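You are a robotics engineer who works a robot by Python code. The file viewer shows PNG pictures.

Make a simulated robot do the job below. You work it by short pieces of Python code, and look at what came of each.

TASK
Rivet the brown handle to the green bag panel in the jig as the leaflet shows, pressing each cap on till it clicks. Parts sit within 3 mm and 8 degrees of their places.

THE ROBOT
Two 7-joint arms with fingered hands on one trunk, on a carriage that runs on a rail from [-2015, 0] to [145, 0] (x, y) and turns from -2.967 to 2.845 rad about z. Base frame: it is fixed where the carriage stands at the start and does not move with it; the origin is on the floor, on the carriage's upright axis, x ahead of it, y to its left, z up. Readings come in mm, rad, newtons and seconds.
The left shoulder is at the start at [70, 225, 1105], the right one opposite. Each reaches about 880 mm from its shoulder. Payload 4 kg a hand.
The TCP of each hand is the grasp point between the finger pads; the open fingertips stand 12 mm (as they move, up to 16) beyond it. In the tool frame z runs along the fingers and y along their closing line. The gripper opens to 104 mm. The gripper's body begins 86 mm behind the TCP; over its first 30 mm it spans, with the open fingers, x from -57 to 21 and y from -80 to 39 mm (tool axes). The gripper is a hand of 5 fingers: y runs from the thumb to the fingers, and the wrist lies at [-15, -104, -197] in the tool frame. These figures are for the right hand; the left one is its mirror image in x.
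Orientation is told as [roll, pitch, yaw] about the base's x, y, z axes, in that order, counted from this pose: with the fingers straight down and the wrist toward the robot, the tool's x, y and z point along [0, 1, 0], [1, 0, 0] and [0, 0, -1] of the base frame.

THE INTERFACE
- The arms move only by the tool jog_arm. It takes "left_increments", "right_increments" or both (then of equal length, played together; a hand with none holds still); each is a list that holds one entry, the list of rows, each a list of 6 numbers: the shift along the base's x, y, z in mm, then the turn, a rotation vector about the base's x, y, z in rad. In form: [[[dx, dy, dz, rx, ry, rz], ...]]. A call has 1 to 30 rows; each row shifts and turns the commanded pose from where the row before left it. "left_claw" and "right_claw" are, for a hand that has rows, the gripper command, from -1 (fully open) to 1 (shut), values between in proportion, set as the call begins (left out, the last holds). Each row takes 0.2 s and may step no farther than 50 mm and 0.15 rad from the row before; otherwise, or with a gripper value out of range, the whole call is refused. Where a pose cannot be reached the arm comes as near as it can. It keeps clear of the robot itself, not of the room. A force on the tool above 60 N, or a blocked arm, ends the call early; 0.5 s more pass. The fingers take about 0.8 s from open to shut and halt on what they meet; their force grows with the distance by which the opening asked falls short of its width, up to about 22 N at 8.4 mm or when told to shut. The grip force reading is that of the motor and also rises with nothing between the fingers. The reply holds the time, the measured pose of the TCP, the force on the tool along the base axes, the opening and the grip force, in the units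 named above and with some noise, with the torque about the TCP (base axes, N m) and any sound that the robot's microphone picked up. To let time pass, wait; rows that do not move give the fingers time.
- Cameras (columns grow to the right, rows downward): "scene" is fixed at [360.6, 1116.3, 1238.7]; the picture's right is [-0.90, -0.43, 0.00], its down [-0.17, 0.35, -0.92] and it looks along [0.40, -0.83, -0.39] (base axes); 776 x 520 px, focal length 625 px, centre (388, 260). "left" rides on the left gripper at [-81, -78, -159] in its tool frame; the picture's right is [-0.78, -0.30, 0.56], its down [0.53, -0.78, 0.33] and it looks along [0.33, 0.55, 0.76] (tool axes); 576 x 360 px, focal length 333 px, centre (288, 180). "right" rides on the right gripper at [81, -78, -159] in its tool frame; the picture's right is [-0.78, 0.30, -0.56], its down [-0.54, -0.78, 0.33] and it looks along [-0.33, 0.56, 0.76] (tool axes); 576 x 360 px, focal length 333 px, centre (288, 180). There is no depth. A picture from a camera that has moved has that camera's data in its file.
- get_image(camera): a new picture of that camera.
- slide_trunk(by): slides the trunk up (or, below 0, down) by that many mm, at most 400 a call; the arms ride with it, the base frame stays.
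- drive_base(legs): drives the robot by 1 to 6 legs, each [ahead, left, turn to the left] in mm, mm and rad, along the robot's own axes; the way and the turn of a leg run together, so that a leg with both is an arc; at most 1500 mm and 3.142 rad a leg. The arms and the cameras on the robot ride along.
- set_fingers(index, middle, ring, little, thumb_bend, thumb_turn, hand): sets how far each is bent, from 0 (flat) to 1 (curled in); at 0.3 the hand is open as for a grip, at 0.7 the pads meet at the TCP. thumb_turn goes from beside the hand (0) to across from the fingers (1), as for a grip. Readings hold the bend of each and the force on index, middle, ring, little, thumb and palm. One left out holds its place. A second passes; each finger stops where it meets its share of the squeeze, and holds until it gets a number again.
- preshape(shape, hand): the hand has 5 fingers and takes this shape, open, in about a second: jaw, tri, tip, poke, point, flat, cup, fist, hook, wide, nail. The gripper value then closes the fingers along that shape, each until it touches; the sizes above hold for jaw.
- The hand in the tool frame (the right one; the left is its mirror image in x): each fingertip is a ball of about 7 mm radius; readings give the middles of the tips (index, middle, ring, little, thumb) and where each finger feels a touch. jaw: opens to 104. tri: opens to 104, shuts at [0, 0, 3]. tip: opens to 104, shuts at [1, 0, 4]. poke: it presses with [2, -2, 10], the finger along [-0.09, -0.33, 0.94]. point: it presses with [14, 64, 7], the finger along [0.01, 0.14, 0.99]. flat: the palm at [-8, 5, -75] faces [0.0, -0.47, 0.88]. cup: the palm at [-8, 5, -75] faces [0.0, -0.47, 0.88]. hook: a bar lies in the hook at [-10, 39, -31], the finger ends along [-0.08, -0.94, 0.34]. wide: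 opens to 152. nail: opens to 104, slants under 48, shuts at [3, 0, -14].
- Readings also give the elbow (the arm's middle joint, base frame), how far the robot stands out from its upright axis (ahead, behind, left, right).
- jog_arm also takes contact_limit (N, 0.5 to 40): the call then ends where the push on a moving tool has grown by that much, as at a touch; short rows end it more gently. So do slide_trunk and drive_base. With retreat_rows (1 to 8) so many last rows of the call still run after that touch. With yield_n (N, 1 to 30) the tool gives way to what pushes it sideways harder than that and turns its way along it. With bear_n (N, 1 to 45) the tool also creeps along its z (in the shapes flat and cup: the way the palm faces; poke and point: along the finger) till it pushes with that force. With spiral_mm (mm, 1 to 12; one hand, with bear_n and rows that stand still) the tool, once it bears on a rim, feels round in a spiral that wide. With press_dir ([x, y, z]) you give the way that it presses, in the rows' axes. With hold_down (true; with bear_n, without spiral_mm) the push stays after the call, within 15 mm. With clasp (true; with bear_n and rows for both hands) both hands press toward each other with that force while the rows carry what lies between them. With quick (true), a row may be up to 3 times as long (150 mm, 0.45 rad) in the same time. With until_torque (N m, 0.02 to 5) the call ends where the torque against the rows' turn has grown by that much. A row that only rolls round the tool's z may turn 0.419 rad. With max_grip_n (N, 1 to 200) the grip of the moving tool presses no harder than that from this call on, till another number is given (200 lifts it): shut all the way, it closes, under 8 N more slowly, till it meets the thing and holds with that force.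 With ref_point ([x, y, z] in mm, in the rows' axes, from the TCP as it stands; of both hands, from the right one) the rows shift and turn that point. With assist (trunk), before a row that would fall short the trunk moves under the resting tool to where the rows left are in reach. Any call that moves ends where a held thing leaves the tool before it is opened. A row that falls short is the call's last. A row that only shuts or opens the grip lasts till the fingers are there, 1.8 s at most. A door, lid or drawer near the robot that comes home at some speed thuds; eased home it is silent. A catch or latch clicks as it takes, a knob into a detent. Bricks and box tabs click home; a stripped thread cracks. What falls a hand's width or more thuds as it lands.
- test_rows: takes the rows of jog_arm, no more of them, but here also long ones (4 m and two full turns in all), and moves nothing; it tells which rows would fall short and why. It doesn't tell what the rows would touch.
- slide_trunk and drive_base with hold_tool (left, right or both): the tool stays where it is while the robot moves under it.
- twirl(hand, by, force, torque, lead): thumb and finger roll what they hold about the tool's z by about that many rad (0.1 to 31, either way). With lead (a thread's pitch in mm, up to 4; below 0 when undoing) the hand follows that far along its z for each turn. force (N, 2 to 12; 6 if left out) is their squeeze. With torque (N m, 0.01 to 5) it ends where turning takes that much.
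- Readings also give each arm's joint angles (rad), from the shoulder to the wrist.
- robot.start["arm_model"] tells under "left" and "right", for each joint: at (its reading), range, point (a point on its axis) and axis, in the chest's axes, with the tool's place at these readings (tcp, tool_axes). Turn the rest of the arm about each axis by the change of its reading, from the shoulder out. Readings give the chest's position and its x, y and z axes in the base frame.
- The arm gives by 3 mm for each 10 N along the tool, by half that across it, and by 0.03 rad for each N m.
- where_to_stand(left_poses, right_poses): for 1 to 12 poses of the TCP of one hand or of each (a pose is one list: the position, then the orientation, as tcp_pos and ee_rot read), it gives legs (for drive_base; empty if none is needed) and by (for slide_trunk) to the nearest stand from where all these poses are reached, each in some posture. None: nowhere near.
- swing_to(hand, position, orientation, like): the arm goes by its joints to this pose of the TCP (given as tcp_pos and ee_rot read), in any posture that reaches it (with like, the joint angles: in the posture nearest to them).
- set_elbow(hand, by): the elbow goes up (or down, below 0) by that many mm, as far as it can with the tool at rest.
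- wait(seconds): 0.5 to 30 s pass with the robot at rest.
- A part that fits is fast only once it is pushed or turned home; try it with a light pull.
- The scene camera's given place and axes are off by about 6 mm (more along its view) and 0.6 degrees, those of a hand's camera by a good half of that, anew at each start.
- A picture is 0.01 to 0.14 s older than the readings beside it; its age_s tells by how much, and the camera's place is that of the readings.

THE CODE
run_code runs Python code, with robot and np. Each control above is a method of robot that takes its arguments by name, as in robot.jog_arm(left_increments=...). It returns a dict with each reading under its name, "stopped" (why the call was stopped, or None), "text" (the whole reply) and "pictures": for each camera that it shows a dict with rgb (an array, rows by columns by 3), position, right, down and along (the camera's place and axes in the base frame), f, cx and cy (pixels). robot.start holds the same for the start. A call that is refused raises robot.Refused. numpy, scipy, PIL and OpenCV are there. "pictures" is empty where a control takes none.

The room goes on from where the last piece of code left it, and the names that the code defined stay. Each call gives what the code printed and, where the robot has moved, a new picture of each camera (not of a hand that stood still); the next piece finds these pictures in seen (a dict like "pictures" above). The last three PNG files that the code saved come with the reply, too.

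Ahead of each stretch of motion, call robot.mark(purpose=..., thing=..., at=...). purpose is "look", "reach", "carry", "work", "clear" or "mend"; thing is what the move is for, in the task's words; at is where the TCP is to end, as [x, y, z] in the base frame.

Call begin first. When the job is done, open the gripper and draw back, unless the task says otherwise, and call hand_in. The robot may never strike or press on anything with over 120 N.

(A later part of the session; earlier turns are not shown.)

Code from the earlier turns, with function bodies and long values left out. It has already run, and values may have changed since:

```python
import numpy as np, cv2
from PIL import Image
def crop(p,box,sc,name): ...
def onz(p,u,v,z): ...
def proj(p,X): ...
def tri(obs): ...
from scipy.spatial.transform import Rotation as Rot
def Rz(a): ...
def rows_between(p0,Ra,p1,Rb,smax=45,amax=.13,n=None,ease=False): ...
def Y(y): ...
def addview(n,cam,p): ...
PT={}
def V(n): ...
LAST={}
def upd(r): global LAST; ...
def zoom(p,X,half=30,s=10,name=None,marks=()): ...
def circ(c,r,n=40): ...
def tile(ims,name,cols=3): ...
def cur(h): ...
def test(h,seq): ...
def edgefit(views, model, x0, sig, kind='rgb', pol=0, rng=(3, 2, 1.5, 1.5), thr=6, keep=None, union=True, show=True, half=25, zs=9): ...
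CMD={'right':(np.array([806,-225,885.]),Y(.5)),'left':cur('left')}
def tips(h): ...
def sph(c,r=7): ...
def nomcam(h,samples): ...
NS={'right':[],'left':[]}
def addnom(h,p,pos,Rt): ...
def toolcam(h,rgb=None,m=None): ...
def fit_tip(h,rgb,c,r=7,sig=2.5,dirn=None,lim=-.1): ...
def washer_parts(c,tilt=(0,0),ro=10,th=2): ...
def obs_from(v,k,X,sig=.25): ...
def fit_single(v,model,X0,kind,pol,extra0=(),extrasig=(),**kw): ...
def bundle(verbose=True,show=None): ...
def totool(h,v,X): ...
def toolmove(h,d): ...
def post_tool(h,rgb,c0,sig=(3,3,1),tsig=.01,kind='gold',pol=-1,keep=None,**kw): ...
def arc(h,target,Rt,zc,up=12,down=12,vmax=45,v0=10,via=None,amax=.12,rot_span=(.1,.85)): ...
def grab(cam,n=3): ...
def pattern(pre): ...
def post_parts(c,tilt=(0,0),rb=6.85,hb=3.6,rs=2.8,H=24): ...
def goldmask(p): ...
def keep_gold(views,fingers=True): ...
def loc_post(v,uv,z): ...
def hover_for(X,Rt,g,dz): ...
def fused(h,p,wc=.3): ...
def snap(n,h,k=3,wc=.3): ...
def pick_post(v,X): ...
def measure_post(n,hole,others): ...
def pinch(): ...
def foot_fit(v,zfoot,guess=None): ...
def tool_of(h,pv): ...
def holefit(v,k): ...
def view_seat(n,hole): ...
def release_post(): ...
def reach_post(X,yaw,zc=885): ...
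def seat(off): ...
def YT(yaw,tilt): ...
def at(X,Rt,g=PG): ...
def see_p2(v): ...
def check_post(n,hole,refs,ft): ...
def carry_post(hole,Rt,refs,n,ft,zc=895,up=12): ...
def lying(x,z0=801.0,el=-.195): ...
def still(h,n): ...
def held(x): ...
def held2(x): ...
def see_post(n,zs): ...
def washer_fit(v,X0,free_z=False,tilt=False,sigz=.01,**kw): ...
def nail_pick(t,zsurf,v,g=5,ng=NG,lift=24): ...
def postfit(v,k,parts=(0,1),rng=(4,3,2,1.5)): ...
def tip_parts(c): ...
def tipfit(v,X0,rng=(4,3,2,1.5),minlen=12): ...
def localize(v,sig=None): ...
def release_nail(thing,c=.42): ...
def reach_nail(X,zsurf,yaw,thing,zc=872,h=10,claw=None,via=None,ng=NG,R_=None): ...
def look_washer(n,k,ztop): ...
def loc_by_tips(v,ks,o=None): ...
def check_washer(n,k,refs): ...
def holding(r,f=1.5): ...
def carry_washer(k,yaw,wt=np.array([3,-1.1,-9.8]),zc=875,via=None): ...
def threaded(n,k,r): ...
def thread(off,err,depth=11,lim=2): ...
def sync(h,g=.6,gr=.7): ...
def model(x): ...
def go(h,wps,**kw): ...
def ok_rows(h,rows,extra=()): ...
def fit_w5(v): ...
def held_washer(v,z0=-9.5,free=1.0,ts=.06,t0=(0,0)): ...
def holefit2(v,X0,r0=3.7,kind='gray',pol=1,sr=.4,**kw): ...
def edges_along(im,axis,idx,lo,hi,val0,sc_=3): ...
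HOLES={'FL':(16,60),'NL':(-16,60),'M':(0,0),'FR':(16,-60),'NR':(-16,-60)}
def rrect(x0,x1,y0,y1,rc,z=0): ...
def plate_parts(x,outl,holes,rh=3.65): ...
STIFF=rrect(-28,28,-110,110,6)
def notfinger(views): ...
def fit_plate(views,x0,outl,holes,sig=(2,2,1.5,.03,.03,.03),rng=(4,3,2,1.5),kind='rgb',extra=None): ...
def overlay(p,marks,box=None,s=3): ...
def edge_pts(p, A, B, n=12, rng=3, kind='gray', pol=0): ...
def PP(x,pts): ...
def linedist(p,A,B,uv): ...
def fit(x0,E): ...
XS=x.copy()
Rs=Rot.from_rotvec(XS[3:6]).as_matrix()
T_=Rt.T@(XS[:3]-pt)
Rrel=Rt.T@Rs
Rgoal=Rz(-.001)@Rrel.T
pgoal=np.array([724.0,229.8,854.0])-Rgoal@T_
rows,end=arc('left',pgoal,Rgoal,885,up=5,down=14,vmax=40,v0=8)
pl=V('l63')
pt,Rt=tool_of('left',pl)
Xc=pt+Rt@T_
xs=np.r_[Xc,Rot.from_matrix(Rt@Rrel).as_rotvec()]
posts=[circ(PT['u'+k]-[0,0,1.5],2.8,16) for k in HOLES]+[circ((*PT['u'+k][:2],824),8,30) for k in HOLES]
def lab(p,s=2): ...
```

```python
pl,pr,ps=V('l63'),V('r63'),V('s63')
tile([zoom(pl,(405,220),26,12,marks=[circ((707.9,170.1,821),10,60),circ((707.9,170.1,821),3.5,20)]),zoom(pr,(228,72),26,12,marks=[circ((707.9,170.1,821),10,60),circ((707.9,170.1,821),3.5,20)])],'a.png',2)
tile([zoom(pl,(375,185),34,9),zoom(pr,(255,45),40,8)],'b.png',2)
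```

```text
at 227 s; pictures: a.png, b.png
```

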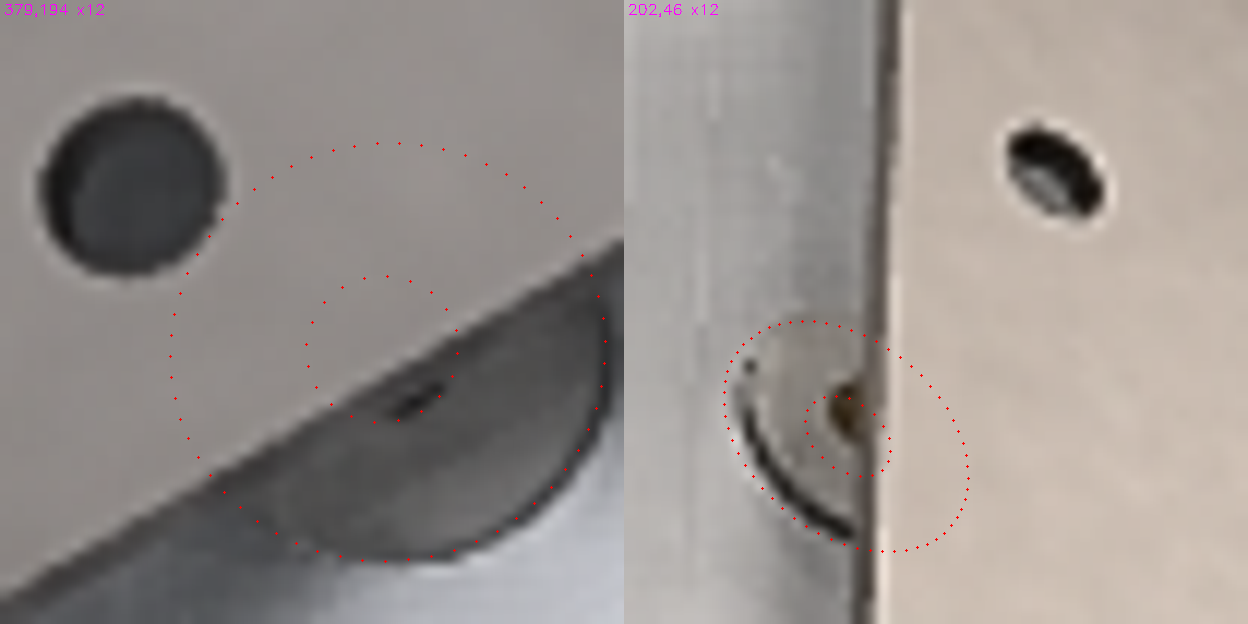

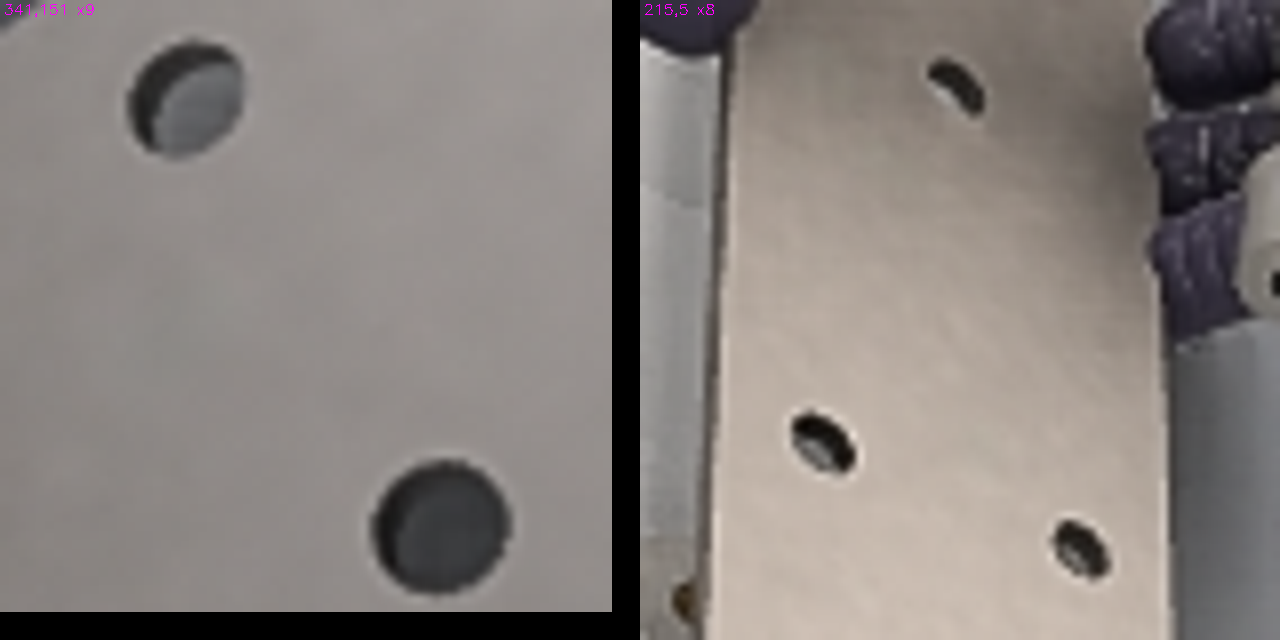

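```python
p60=V('r60'); pr=V('r63')
# image shift between r60 and r63 (static background)
a=cv2.cvtColor(p60['rgb'],cv2.COLOR_RGB2GRAY).astype(np.float32); b=cv2.cvtColor(pr['rgb'],cv2.COLOR_RGB2GRAY).astype(np.float32)
print(cv2.phaseCorrelate(a[90:260,10:200],b[90:260,10:200]), p60['position'].round(1),pr['position'].round(1), proj(p60,PT['uNR']),proj(pr,PT['uNR']))
q=dict(p60); q['rgb']=pr['rgb']
HR={'M':(215+(956-640)/8,5+87/8),'NR':(202+(1056-624)/12,46+171/12),'FR':(215+(1081-640)/8,5+549/8)}
pl=V('l63')
def hc(p,uv,z):
    X,r_,qq,im=None,None,None,None
    X0=onz(p,*uv,z); x,qq,ims=edgefit([p],lambda x:[circ((x[0],x[1],z),3.65,40)],X0[:2],[2,2],'gray',1,rng=(1.5,1.2),half=12,zs=8); return proj(p,np.r_[x,z]),ims[0]
HL={'M':(287.4,241.5),'FR':(341+187/9,151+99/9),'NR':(379+132/12,194+187/12)}
for k in HL:
    X,*e=tri([(pl,*HL[k]),(q,*HR[k])]); print(k,X.round(1),e,(X-PT['u'+k]).round(1))
HS={'FL':(393.7,268.5),'NL':(412.3,271.6),'M':(418.0,257.2),'FR':(423.0,244.2)}
for k in HS: print(k,'scene',onz(ps,*HS[k],853).round(1))
for k,uv in dict(FL=(360+34.3,225+61.8),NL=(360+53.8,225+65.7)).items(): print(k,'washer scene',onz(ps,*uv,821.5).round(1))
```

```text
((0.19948772384442748, 0.10059304762803833), 0.9060576358327159) [ 609.6  -29.7 1059.1] [ 610.4  -29.1 1058.9] [231.51318284  68.92598905] [230.34628224  69.05245868]
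M [724.6 230.7 853.8] [[array([-0.1, -0.2]), array([-0.2, -0. ])]] [ 0.9  0.9 11.6]
FR [740.1 170.6 853.3] [[array([-0.3, -0.4]), array([-0.3, -0. ])]] [-0.2  0.7 11.2]
NR [708.  170.8 853.7] [[array([-0.3, -0.5]), array([-0.3, -0.1])]] [ 0.2  0.9 11.6]
FL scene [742.  289.1 853. ]
NL scene [710.3 289.1 853. ]
M scene [724.9 230.2 853. ]
FR scene [739.9 171.  853. ]
FL washer scene [741.3 289.1 821.5]
NL washer scene [707.2 290.5 821.5]
at 227 s; pictures: none, as the robot has not moved
```

```python
p0,R0=CMD['left']; R1=Rz(.011)@R0; o=np.array([-.9,-.6,0])
robot.mark(purpose='carry',thing='stiffener strip',at=[724,226,835])
r=go('left',[(p0+o+[0,0,-3],R1,2),(p0+o+[0,0,-11],R1,2),(p0+o+[0,0,-19.5],R1,3)],contact_limit=2.5)
print(r['stopped']); snap('l64','left'); snap('r64','right'); addview('s64','scene',grab('scene',4))
crop(V('s64'),(360,225,470,305),10,'a.png'); crop(V('r64'),(180,0,340,150),6,'b.png'); crop(V('l64'),(150,80,510,360),3,'c.png')
```

```text
t 228.7 left pos [724.1, 227.2, 834.3] rot [0.021, 0.004, -0.017] F [0.8, 0.4, 0.1] T [0.03, -0.02, -0.02] w 50.5 ff [5.9, 3.7, 1.8, 0.0, 11.0, 0.1]
   > left_touch: [[-6.1, 28.4, 3.8], [11.0, 27.8, 3.8], [28.0, 27.4, 2.2], -, [0.1, -27.8, 2.8]]
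   > left joints allow a turn about the tool's z of: [1.745, -2.094]
   meas-cmd [ 0.2  1.3 -1.5] [ 0.021  0.004 -0.028]
None
at 229 s; pictures: scene, left, a.png, b.png, c.png
```

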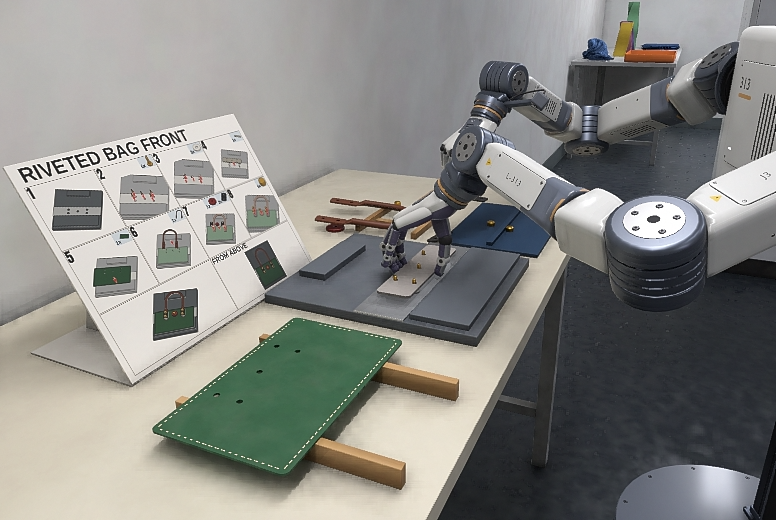

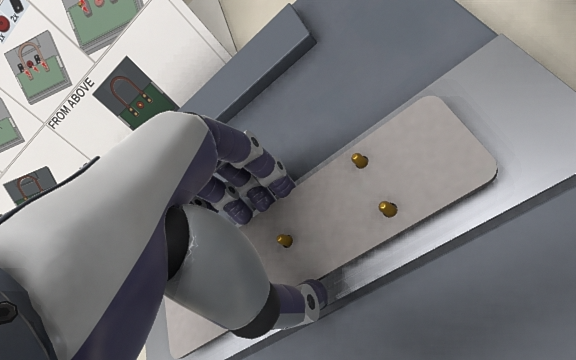

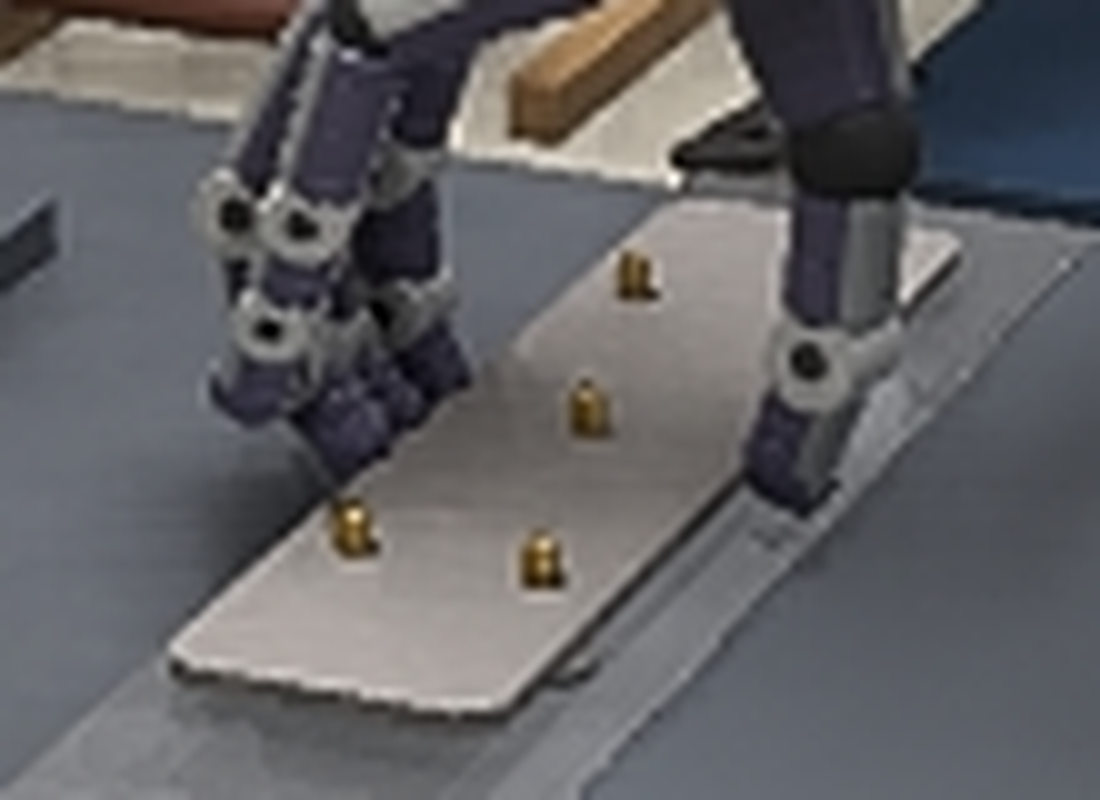

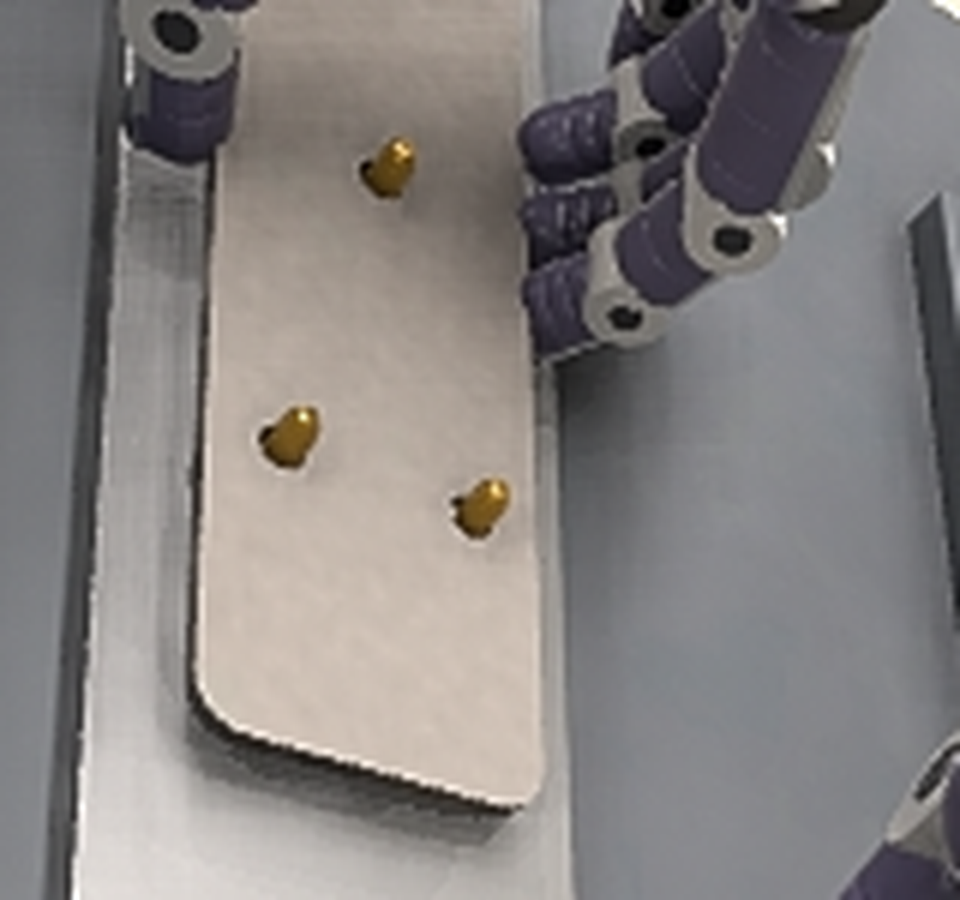

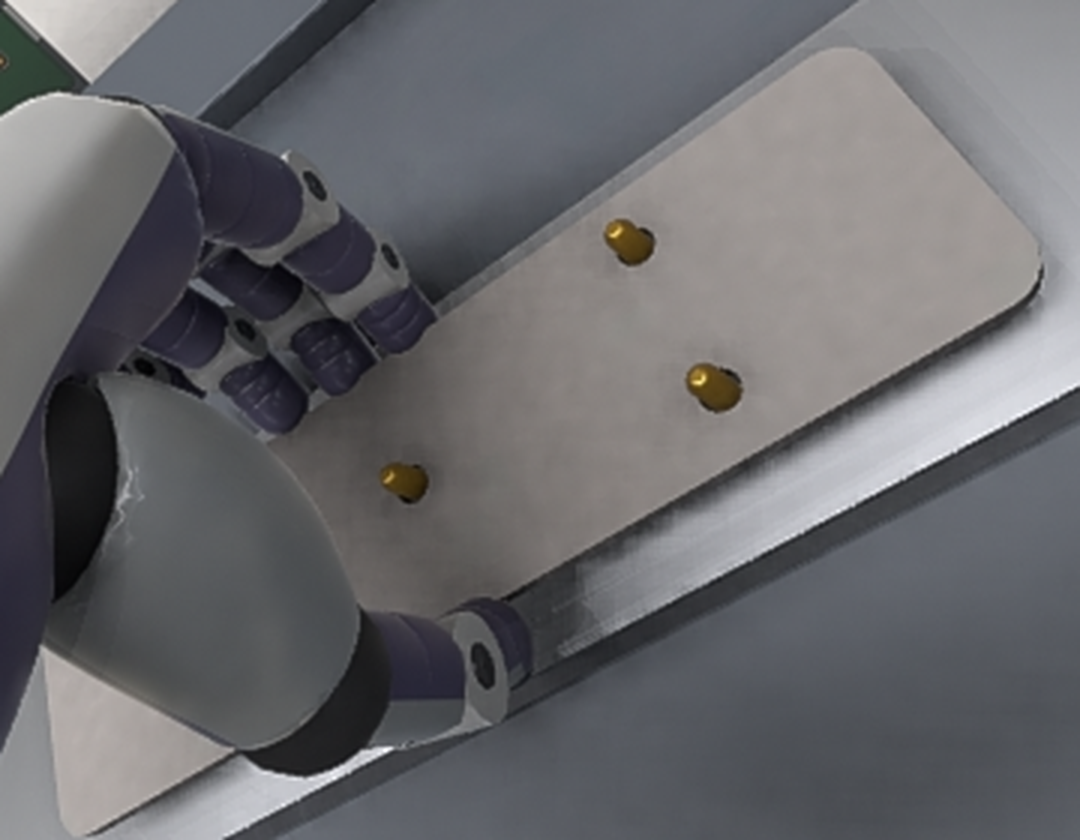

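```python
R0=np.array([[0,1,0],[1,0,0],[0,0,-1.]]); NS['left'].pop(); NS['right'].pop()
print(Rot.from_matrix(cur('left')[1]@CMD['left'][1].T).as_rotvec().round(3))
robot.mark(purpose='clear',thing='stiffener strip',at=[724,226,880])
r=go('left',still('left',3),claw=-.17)
addview('s65','scene',grab('scene',4)); snap('r65','right')
crop(V('s65'),(360,225,470,305),8,'a.png'); crop(V('r65'),(180,0,340,150),5,'b.png')
```

```text
[-0.002 -0.003  0.004]
t 230.5 left pos [724.4, 227.1, 834.6] rot [0.021, 0.004, -0.017] F [0.9, 0.8, 0.5] T [0.02, -0.01, -0.01] w 60.2 ff [0.0, 0.0, 0.1, 0.0, 1.2, 0.1]
   > left_mean force: [0.6, 0.09, -0.04]
   > left_touch: [-, -, -, -, [-4.4, -43.8, 8.5]]
   > right_mean force: [0.09, 0.15, 0.07]
   > left joints allow a turn about the tool's z of: [1.745, -2.094]
   meas-cmd [ 0.5  1.2 -1.2] [-0.002 -0.003  0.004]
at 230 s; pictures: scene, left, a.png, b.png
```

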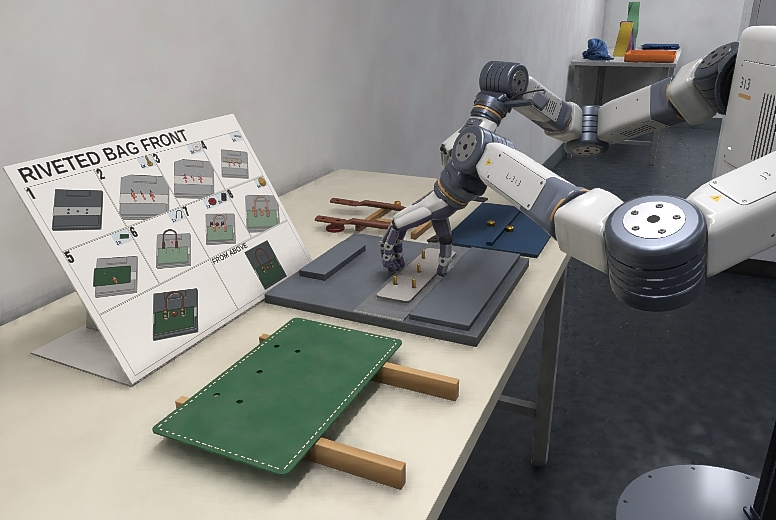

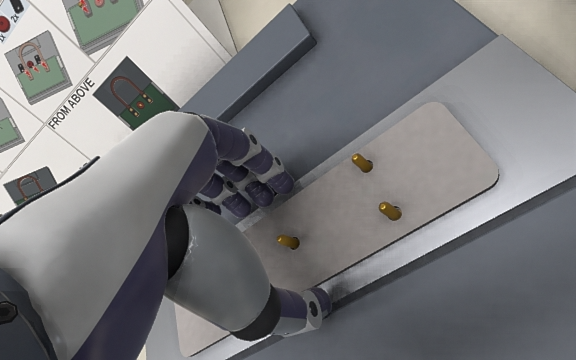

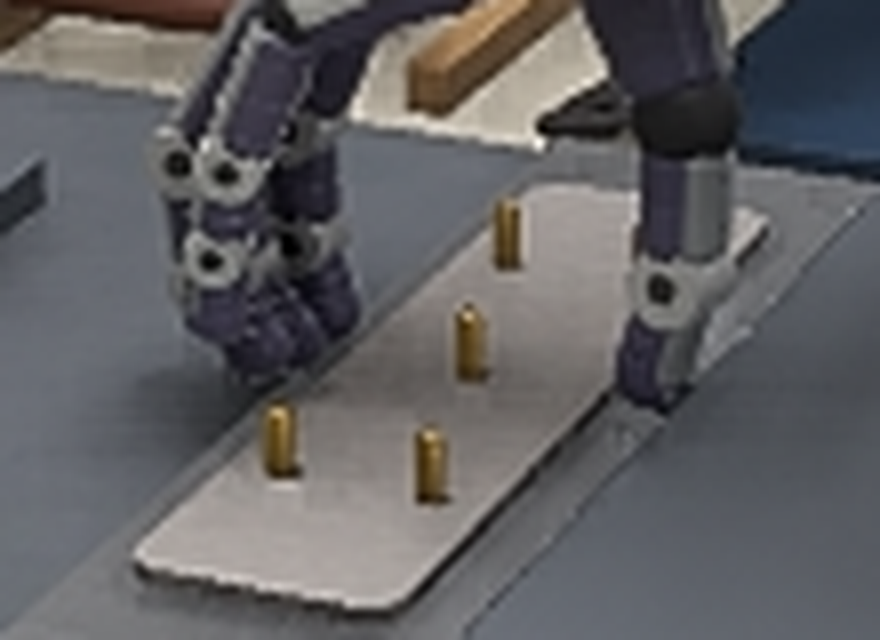

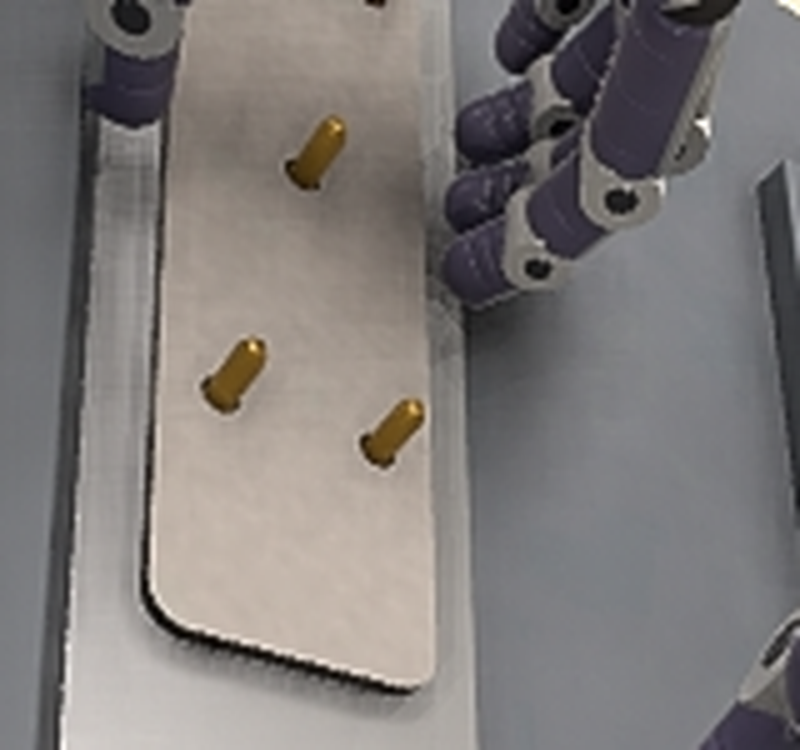

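```python
print(LAST['left_fingertips'],LAST['left_bend'])
H90=Y(np.pi/2)
print(test('left',[((724,227,880),Y(0)),((718,420,885),Y(.8)),((712,590,860),H90),((712,590,836),H90),((617,555,836),H90),((617,555,850),H90),((655,665,850),H90),((655,660,826),H90),((655,660,870),H90),((690,335,870),H90),((690,335,836),H90)]))
RA=YT(0,-.26); print(RA.round(2))
print(test('right',[((713,11,904),Y(1.15)),((660,250,900),YT(.4,-.15)),((644,395,860),RA),((644,408,826),RA),((644,408,870),RA),((679,83,870),RA),((679,83,836),RA)]))
```

```text
[[-5.9, 37.3, 4.8], [10.9, 37.4, 3.4], [28.5, 38.4, -0.4], [43.0, 40.3, -11.9], [0.0, -37.4, 3.6]] [0.47, 0.46, 0.47, 0.47, 0.47, 1.0]
every row is in reach
[[ 0.    1.    0.  ]
 [ 0.97  0.    0.26]
 [ 0.26  0.   -0.97]]
right hand would fall short: row 2, 3, 4, 5, 6 (row 2: the arm would meet the other arm; short by 48.0 mm and 0.14 rad; another posture of the arm reaches the last pose; with assist the robot looks for a place from which the rows are in reach)
at 230 s; pictures: scene
```

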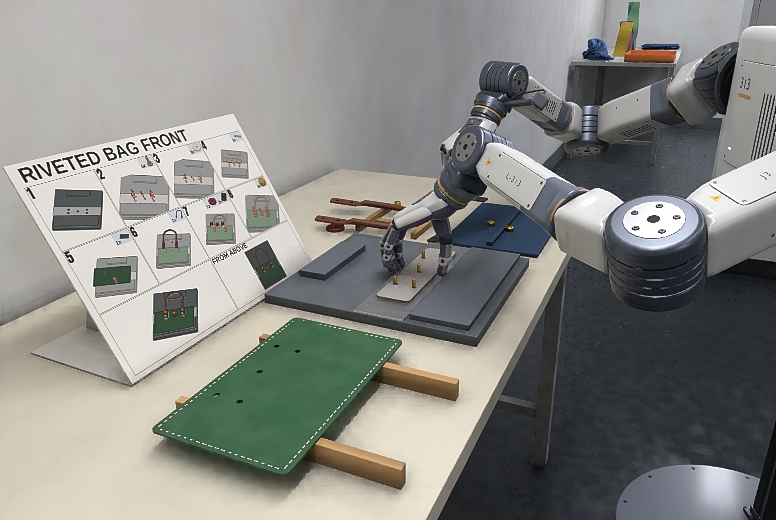

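```python
def test2(seq):
    st={h:cur(h) for h in('left','right')}; rows={'left':[],'right':[]}
    for L_,R_ in seq:
        for h,w in(('left',L_),('right',R_)):
            w=st[h] if w is None else (np.array(w[0],float),w[1])
            rows[h]+=[[float(a) for a in q] for q in rows_between(*st[h],*w,n=1)]; st[h]=w
    return robot.test_rows(left_increments=[rows['left']],right_increments=[rows['right']])['text'].split('\n')[0]
seq=[(((724,227,880),Y(0)),None),(((712,590,860),H90),None),(((617,555,836),H90),None),(((655,665,850),H90),((660,250,900),YT(.4,-.15))),(((655,655,840),H90),((644,395,860),RA)),(((655,655,826),H90),((644,408,826),RA)),(((655,655,870),H90),((644,408,870),RA)),(((672,495,870),H90),((661,248,870),RA)),(((690,330,870),H90),((679,83,870),RA)),(((690,330,836),H90),((679,83,836),RA))]
print(test2(seq))
```

```text
every row is in reach
at 230 s; pictures: scene
```

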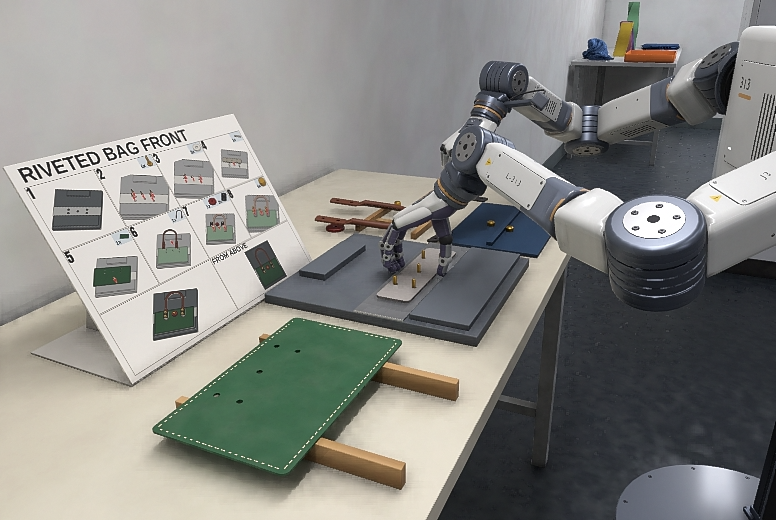

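```python
sync('left')
p0=CMD['left'][0]
r=go('left',[(p0+[.8,0,5],None,5),(p0+[.8,0,22],None,17)],quiet=True)
robot.mark(purpose='reach',thing='green bag panel',at=[712,590,838])
rr=arc('left',(712,590,843),H90,885,up=8,down=14,vmax=45,v0=14)
if ok_rows('left',rr[0]):
    r=go('left',rr,claw=-.63)
    print(r['left_fingertips'],r['left_bend'])
    snap('l66','left'); snap('r66','right'); addview('s66','scene',grab('scene',4))
    crop(V('r66'),(180,0,340,150),5,'b.png')
```

```text
t 235.7 left pos [710.3, 588.0, 843.3] rot [0.002, 0.003, 1.566] F [-1.4, 0.4, -0.1] T [0.02, 0.02, 0.01] w 84.8 ff [0.1, 0.0, 0.0, 0.0, 0.0, 0.1]
   > left joints allow a turn about the tool's z of: [2.094, -0.175]
   meas-cmd [-1.7 -2.   0.3] [-0.003  0.002 -0.005]
[[-5.9, 49.3, 4.5], [11.7, 49.0, 4.3], [27.7, 50.1, 0.2], [42.6, 49.8, -16.0], [-0.6, -49.3, 3.0]] [0.38, 0.38, 0.38, 0.38, 0.38, 0.98]
at 236 s; pictures: scene, left, b.png
```

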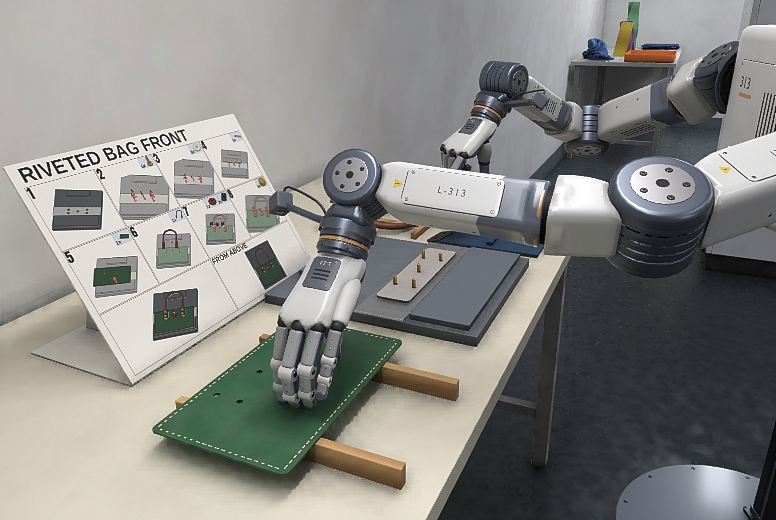

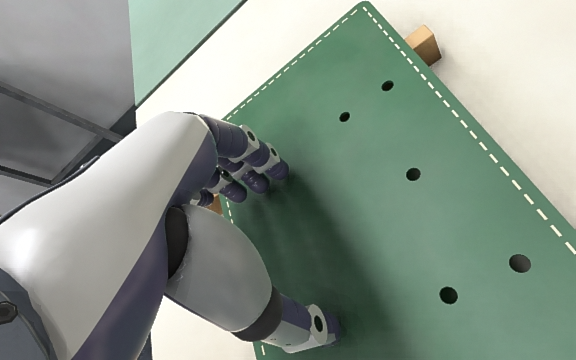

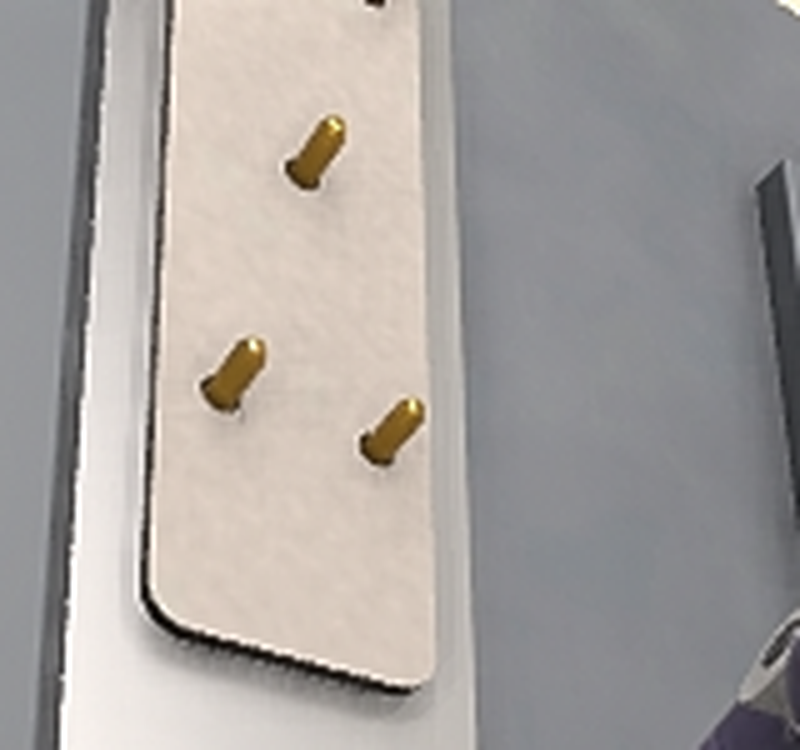

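```python
robot.mark(purpose='work',thing='green bag panel',at=[617,555,838])
r=go('left',([[0,0,-2.5,0,0,0]]+[[0]*6]*5,(CMD['left'][0]+[0,0,-2.5],CMD['left'][1])),bear_n=5)
d=np.array([-95,-35,0.]); u=d/np.linalg.norm(d)
if r['left_force'][2]>2.5 or sum(r['left_finger forces'])>2.5:
    rows=[list(np.r_[u*s,0,0,0]) for s in (3,5,7,7,5)]
    r=go('left',(rows,(CMD['left'][0]+u*27,H90)),bear_n=5)
    snap('l67','left'); addview('s67','scene',grab('scene',3))
    tile([V('s66')['rgb'][290:510,130:490],V('s67')['rgb'][290:510,130:490]],'a.png',2)
```

```text
t 237.2 left pos [709.5, 587.0, 837.4] rot [0.006, -0.006, 1.568] F [-1.1, -0.8, 5.6] T [0.23, 0.07, 0.07] w 84.2 ff [0.0, 4.9, 0.0, 0.0, 0.1, 0.1]
   > left_mean force: [-0.58, -0.42, 3.72]
   > left_touch: [-, [9.9, 50.8, 10.5], -, -, -]
   > right_mean force: [-0.08, -0.12, -0.28]
   > left joints allow a turn about the tool's z of: [1.92, -0.175]
   meas-cmd [-2.5 -3.  -3.1] [ 0.006  0.006 -0.003]
t 238.7 left pos [686.7, 579.2, 839.7] rot [0.001, -0.007, 1.562] F [1.4, 1.3, 5.0] T [0.28, 0.04, -0.07] w 84.2 ff [0.0, 5.3, 0.1, 0.1, 0.0, 0.0]
   > left_touch: [-, [9.0, 51.0, 12.4], -, -, -]
   > left joints allow a turn about the tool's z of: [2.269, -0.524]
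   meas-cmd [2.5 1.5 2.3] [ 0.007  0.001 -0.009]
at 239 s; pictures: scene, left, a.png
```

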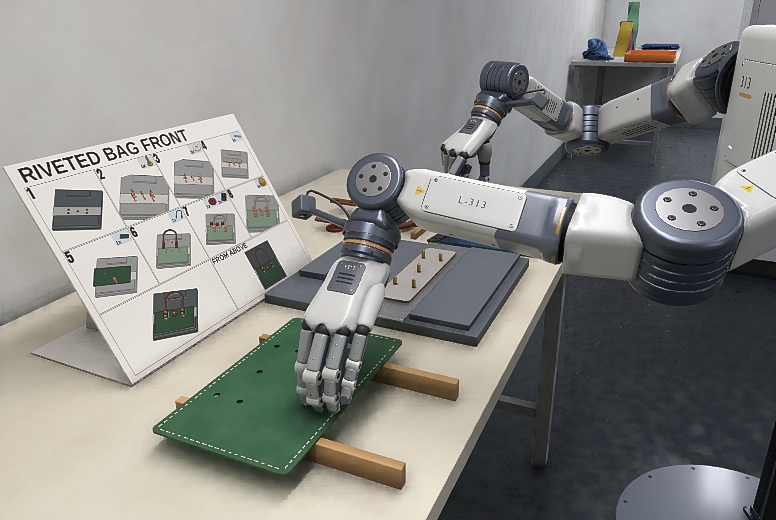

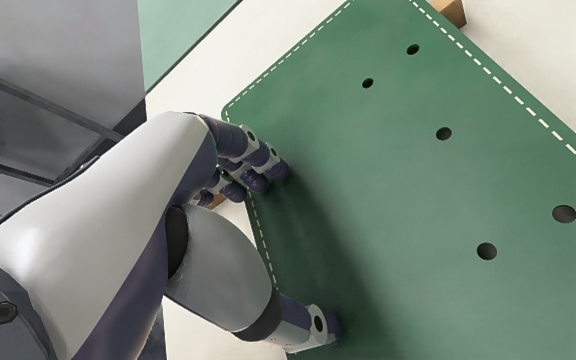

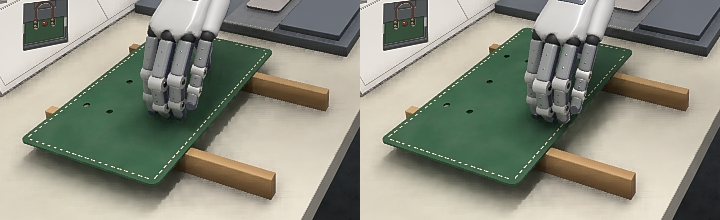

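```python
def pitched(yaw,pit): # fingers point forward (along tool y) by pit
    Rt=Y(yaw); return Rot.from_rotvec(-pit*Rt[:,0]).as_matrix()@Rt
RH=pitched(0,.10); print(RH.round(2))
tipl=np.array([11,54,4.])
Ph=np.array([824+7+7,590.5,849])-RH@tipl; print(Ph.round(1))
rr=arc('left',Ph,RH,856,up=6,down=3,vmax=25,v0=7,rot_span=(.1,1))
print(len(rr[0]))
if ok_rows('left',rr[0],[[0,0,-27,0,0,0],[-50,0,0,0,0,0],[-50,0,0,0,0,0]]):
    robot.mark(purpose='reach',thing='green bag panel',at=[float(a) for a in (Ph-[0,0,27]).round()])
    r=go('left',rr)
    r=upd(robot.set_fingers(index=.34,middle=.34,ring=.35,little=.34,thumb_bend=0.,thumb_turn=1,hand='left'))
    print(r['left_fingertips'],r['left_bend'],r['left_finger forces'])
    snap('l68','left'); addview('s68','scene',grab('scene',3))
    crop(V('s68'),(130,250,430,500),3,'a.png')
```

```text
[[ 0.   1.   0.1]
 [ 1.   0.   0. ]
 [ 0.   0.1 -1. ]]
[783.9 579.5 847.6]
15
t 242.3 left pos [784.2, 579.1, 845.1] rot [-0.003, -0.094, 0.01] F [0.0, -0.1, 0.7] T [-0.03, -0.02, 0.02] w 84.4 ff [0.1, 0.0, 0.1, 0.1, 0.1, 0.1]
   > left joints allow a turn about the tool's z of: [0.0, -1.396]
   meas-cmd [ 0.3 -0.4 -2.5] [-0.003  0.006  0.01 ]
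[[-6.2, 53.1, 3.7], [10.8, 54.9, 3.7], [28.0, 53.1, -0.5], [42.5, 53.1, -17.0], [-2.3, -77.5, -5.3]] [0.35, 0.34, 0.35, 0.35, 0.04, 0.95] [0.0, 0.0, 0.0, 0.0, 0.1, 0.1]
at 244 s; pictures: scene, left, a.png
```

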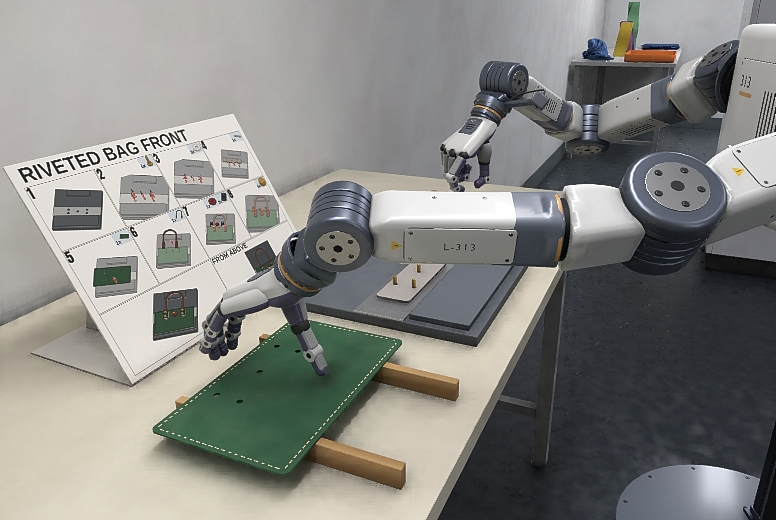

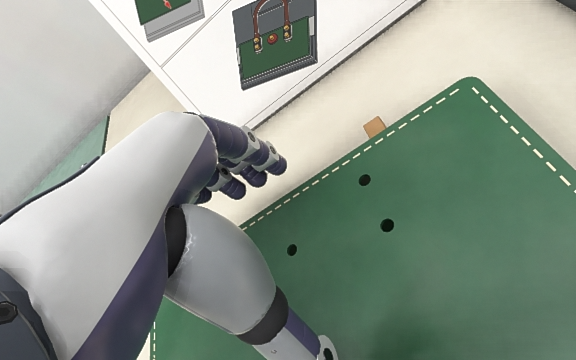

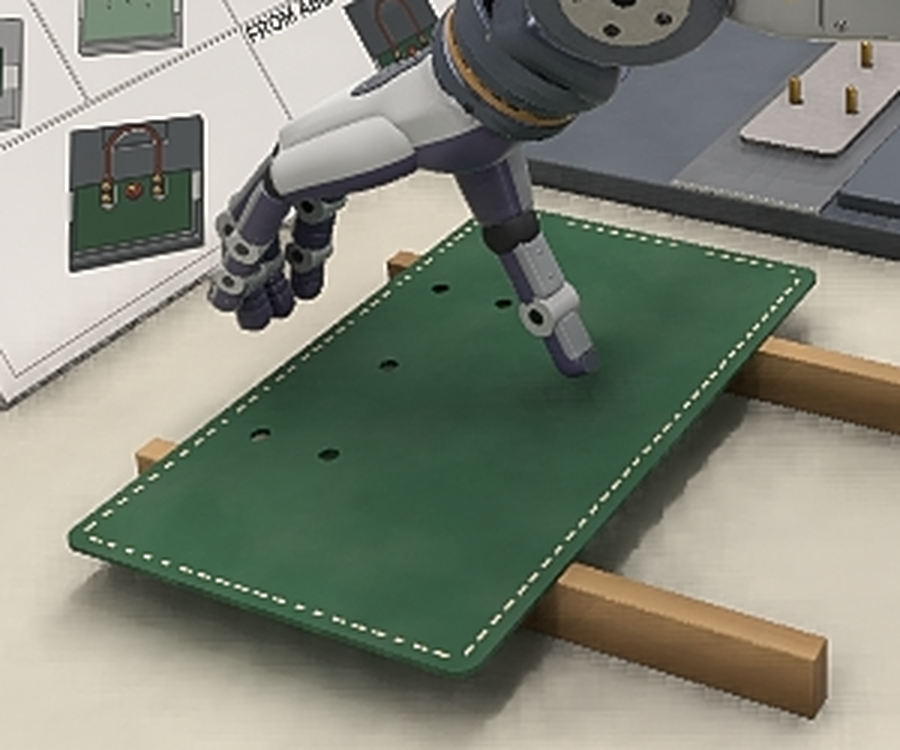

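```python
r=upd(robot.set_fingers(thumb_bend=0.05,thumb_turn=.5,hand='left'))
print(r['left_fingertips'],r['left_bend'],r['left_finger forces'])
pm,Rm=cur('left'); print((pm+np.array(r['left_fingertips'])@Rm.T).round(1))
```

```text
[[-6.0, 57.2, 2.8], [10.8, 54.9, 3.7], [28.0, 53.1, -0.5], [42.5, 53.1, -17.0], [-22.8, -77.9, -9.0]] [0.31, 0.34, 0.35, 0.35, 0.05, 0.85] [0.0, 0.0, 0.1, 0.1, 0.0, 0.1]
[[841.4 573.9 847.2]
 [839.  590.7 846.1]
 [836.6 607.8 850.2]
 [835.  622.3 866.7]
 [705.9 555.7 846.6]]
at 245 s; pictures: scene, left
```

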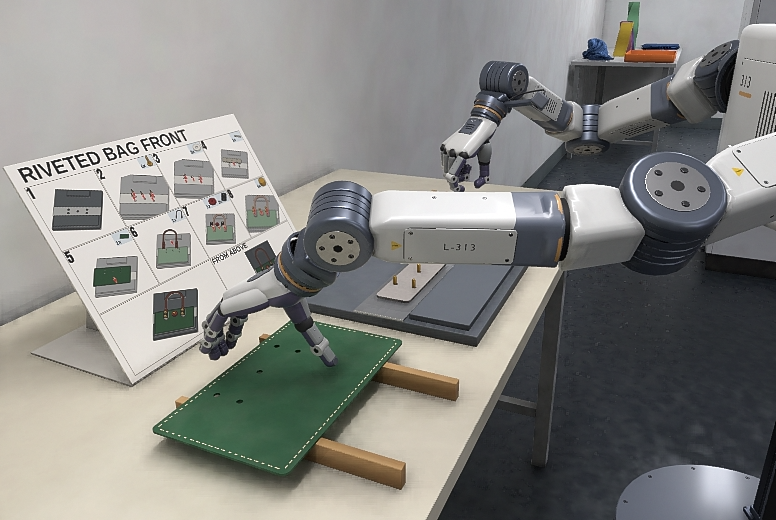

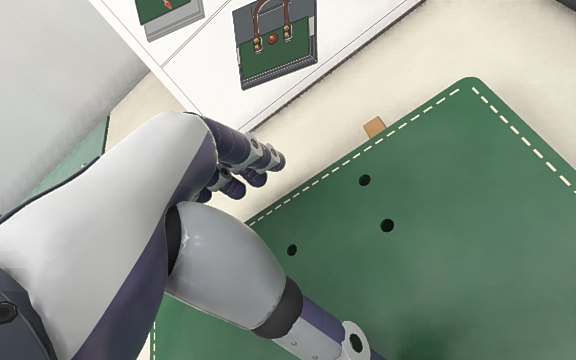

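```python
print([l for l in r['text'].split('\n') if not l.startswith('right')])
r=upd(robot.wait(seconds=.5))
print(r['left_fingertips'],r['left_bend'],r['left_finger forces'],r['left_grasp_force'],r['left_shape'])
```

```text
['time_s: 244.9', 'left_tcp_pos: [784.1, 579.3, 844.8]', 'left_ee_rot: [0.003, -0.091, 0.01]', 'left_force: [0.3, -0.1, -0.3]', 'left_mean force: [-0.27, 0.08, 0.19]', 'left_torque: [0.0, 0.0, -0.01]', 'left_width: 121.6', 'left_grasp_force: 0.0', 'left_shape: fingers', 'left_bend: [0.31, 0.34, 0.35, 0.35, 0.05, 0.85]', 'left_finger forces: [0.0, 0.0, 0.1, 0.1, 0.0, 0.1]', 'left_fingertips: [[-6.0, 57.2, 2.8], [10.8, 54.9, 3.7], [28.0, 53.1, -0.5], [42.5, 53.1, -17.0], [-22.8, -77.9, -9.0]]', 'left_joint angles: [1.302, 0.365, -0.894, 0.463, 1.265, -0.913, -0.494]', 'left_elbow: [369.1, 456.4, 1036.0]', 'trunk travel left (down, up): [-605.0, 335.0]', 'robot x, y, heading: [143.1, 4.9, 0.4]', 'stands out: [886.0, 2243.0, 1038.0, 565.0]', 'chest position: [146.3, 0.4, 1112.6]', 'chest axes: [[0.922, 0.3872, 0.0], [-0.3872, 0.922, 0.0], [0.0, 0.0, 1.0]]']
[[-5.3, 59.4, 3.1], [10.8, 54.9, 3.7], [28.0, 53.1, -0.5], [42.5, 53.1, -17.0], [-29.7, -75.8, -8.5]] [0.3, 0.34, 0.35, 0.35, 0.12, 0.79] [0.0, 0.1, 0.1, 0.0, 0.0, 0.1] 0.1 fingers
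at 245 s; pictures: scene
```

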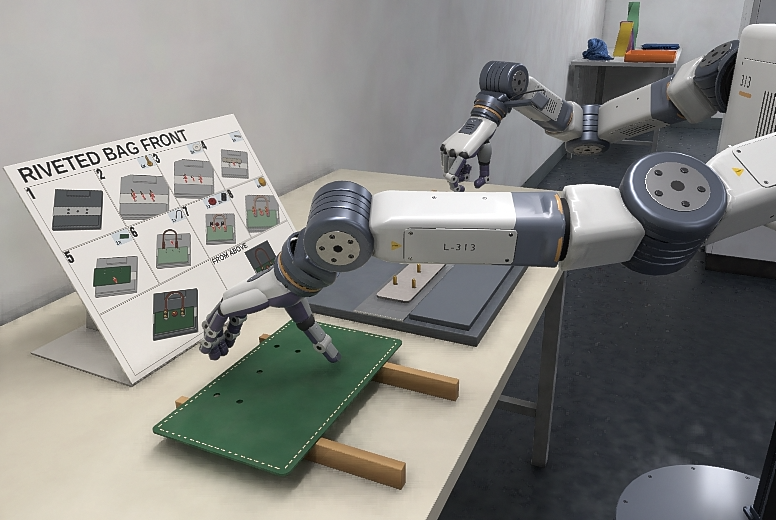

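```python
for i in range(2):
    r=upd(robot.wait(seconds=1))
    print(r['time_s'],r['left_fingertips'],r['left_bend'],r['left_finger forces'],r['left_grasp_force'],r['left_shape'])
```

```text
246.4 [[-5.3, 59.4, 3.1], [10.8, 54.9, 3.7], [28.0, 53.1, -0.5], [42.5, 53.1, -17.0], [-43.1, -77.5, -13.7]] [0.3, 0.34, 0.35, 0.35, 0.05, 0.71] [0.0, 0.1, 0.1, 0.0, 0.1, 0.0] 0.1 fingers
247.4 [[-5.3, 59.4, 3.1], [10.8, 54.9, 3.7], [28.0, 53.1, -0.5], [42.5, 53.1, -17.0], [-54.3, -75.8, -19.1]] [0.3, 0.34, 0.35, 0.35, 0.02, 0.65] [0.1, 0.0, 0.1, 0.0, 0.0, 0.0] 0.0 fingers
at 247 s; pictures: scene, left
```

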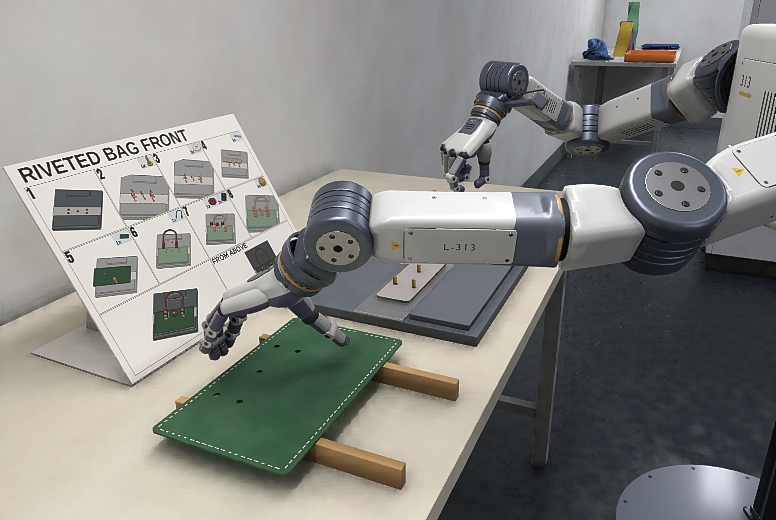

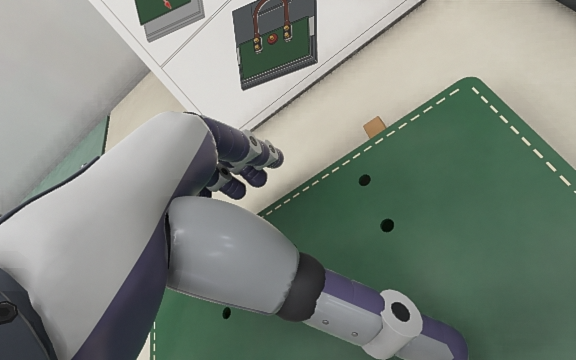

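```python
sync('left'); p0=CMD['left'][0]
r=go('left',[(p0+[0,0,-12],None,6)],max_grip_n=200)
print(r['left_fingertips'],r['left_bend'])
r=upd(robot.set_fingers(index=.345,middle=.345,ring=.335,thumb_bend=0.05,thumb_turn=.5,hand='left'))
print(r['left_fingertips'],r['left_bend'],r['left_finger forces'])
pm,Rm=cur('left'); print((pm+np.array(r['left_fingertips'])@Rm.T).round(1))
```

```text
t 248.2 left pos [782.2, 579.0, 832.2] rot [0.003, -0.091, 0.01] F [0.0, -0.6, -0.3] T [-0.03, 0.0, 0.01] w 131.4 ff [0.0, 0.0, 0.0, 0.0, 0.1, 0.0]
   > left joints allow a turn about the tool's z of: [0.0, -1.396]
   meas-cmd [-1.7 -0.4 -1.7] [0.001 0.003 0.003]
[[-5.9, 54.7, 3.6], [10.8, 54.9, 3.7], [28.0, 53.1, -0.5], [43.4, 51.6, -16.0], [-71.4, -72.3, -29.7]] [0.34, 0.34, 0.35, 0.35, 0.03, 0.53]
[[-5.9, 54.7, 3.6], [10.8, 54.9, 3.7], [27.7, 54.9, -1.0], [43.4, 51.6, -16.0], [-71.4, -72.3, -29.7]] [0.34, 0.34, 0.33, 0.35, 0.04, 0.53] [0.0, 0.0, 0.0, 0.0, 0.0, 0.0]
[[836.6 573.4 833.1]
 [836.6 590.1 833. ]
 [836.  606.9 837.8]
 [831.2 622.5 852.5]
 [707.7 506.5 854.5]]
at 249 s; pictures: scene, left
```

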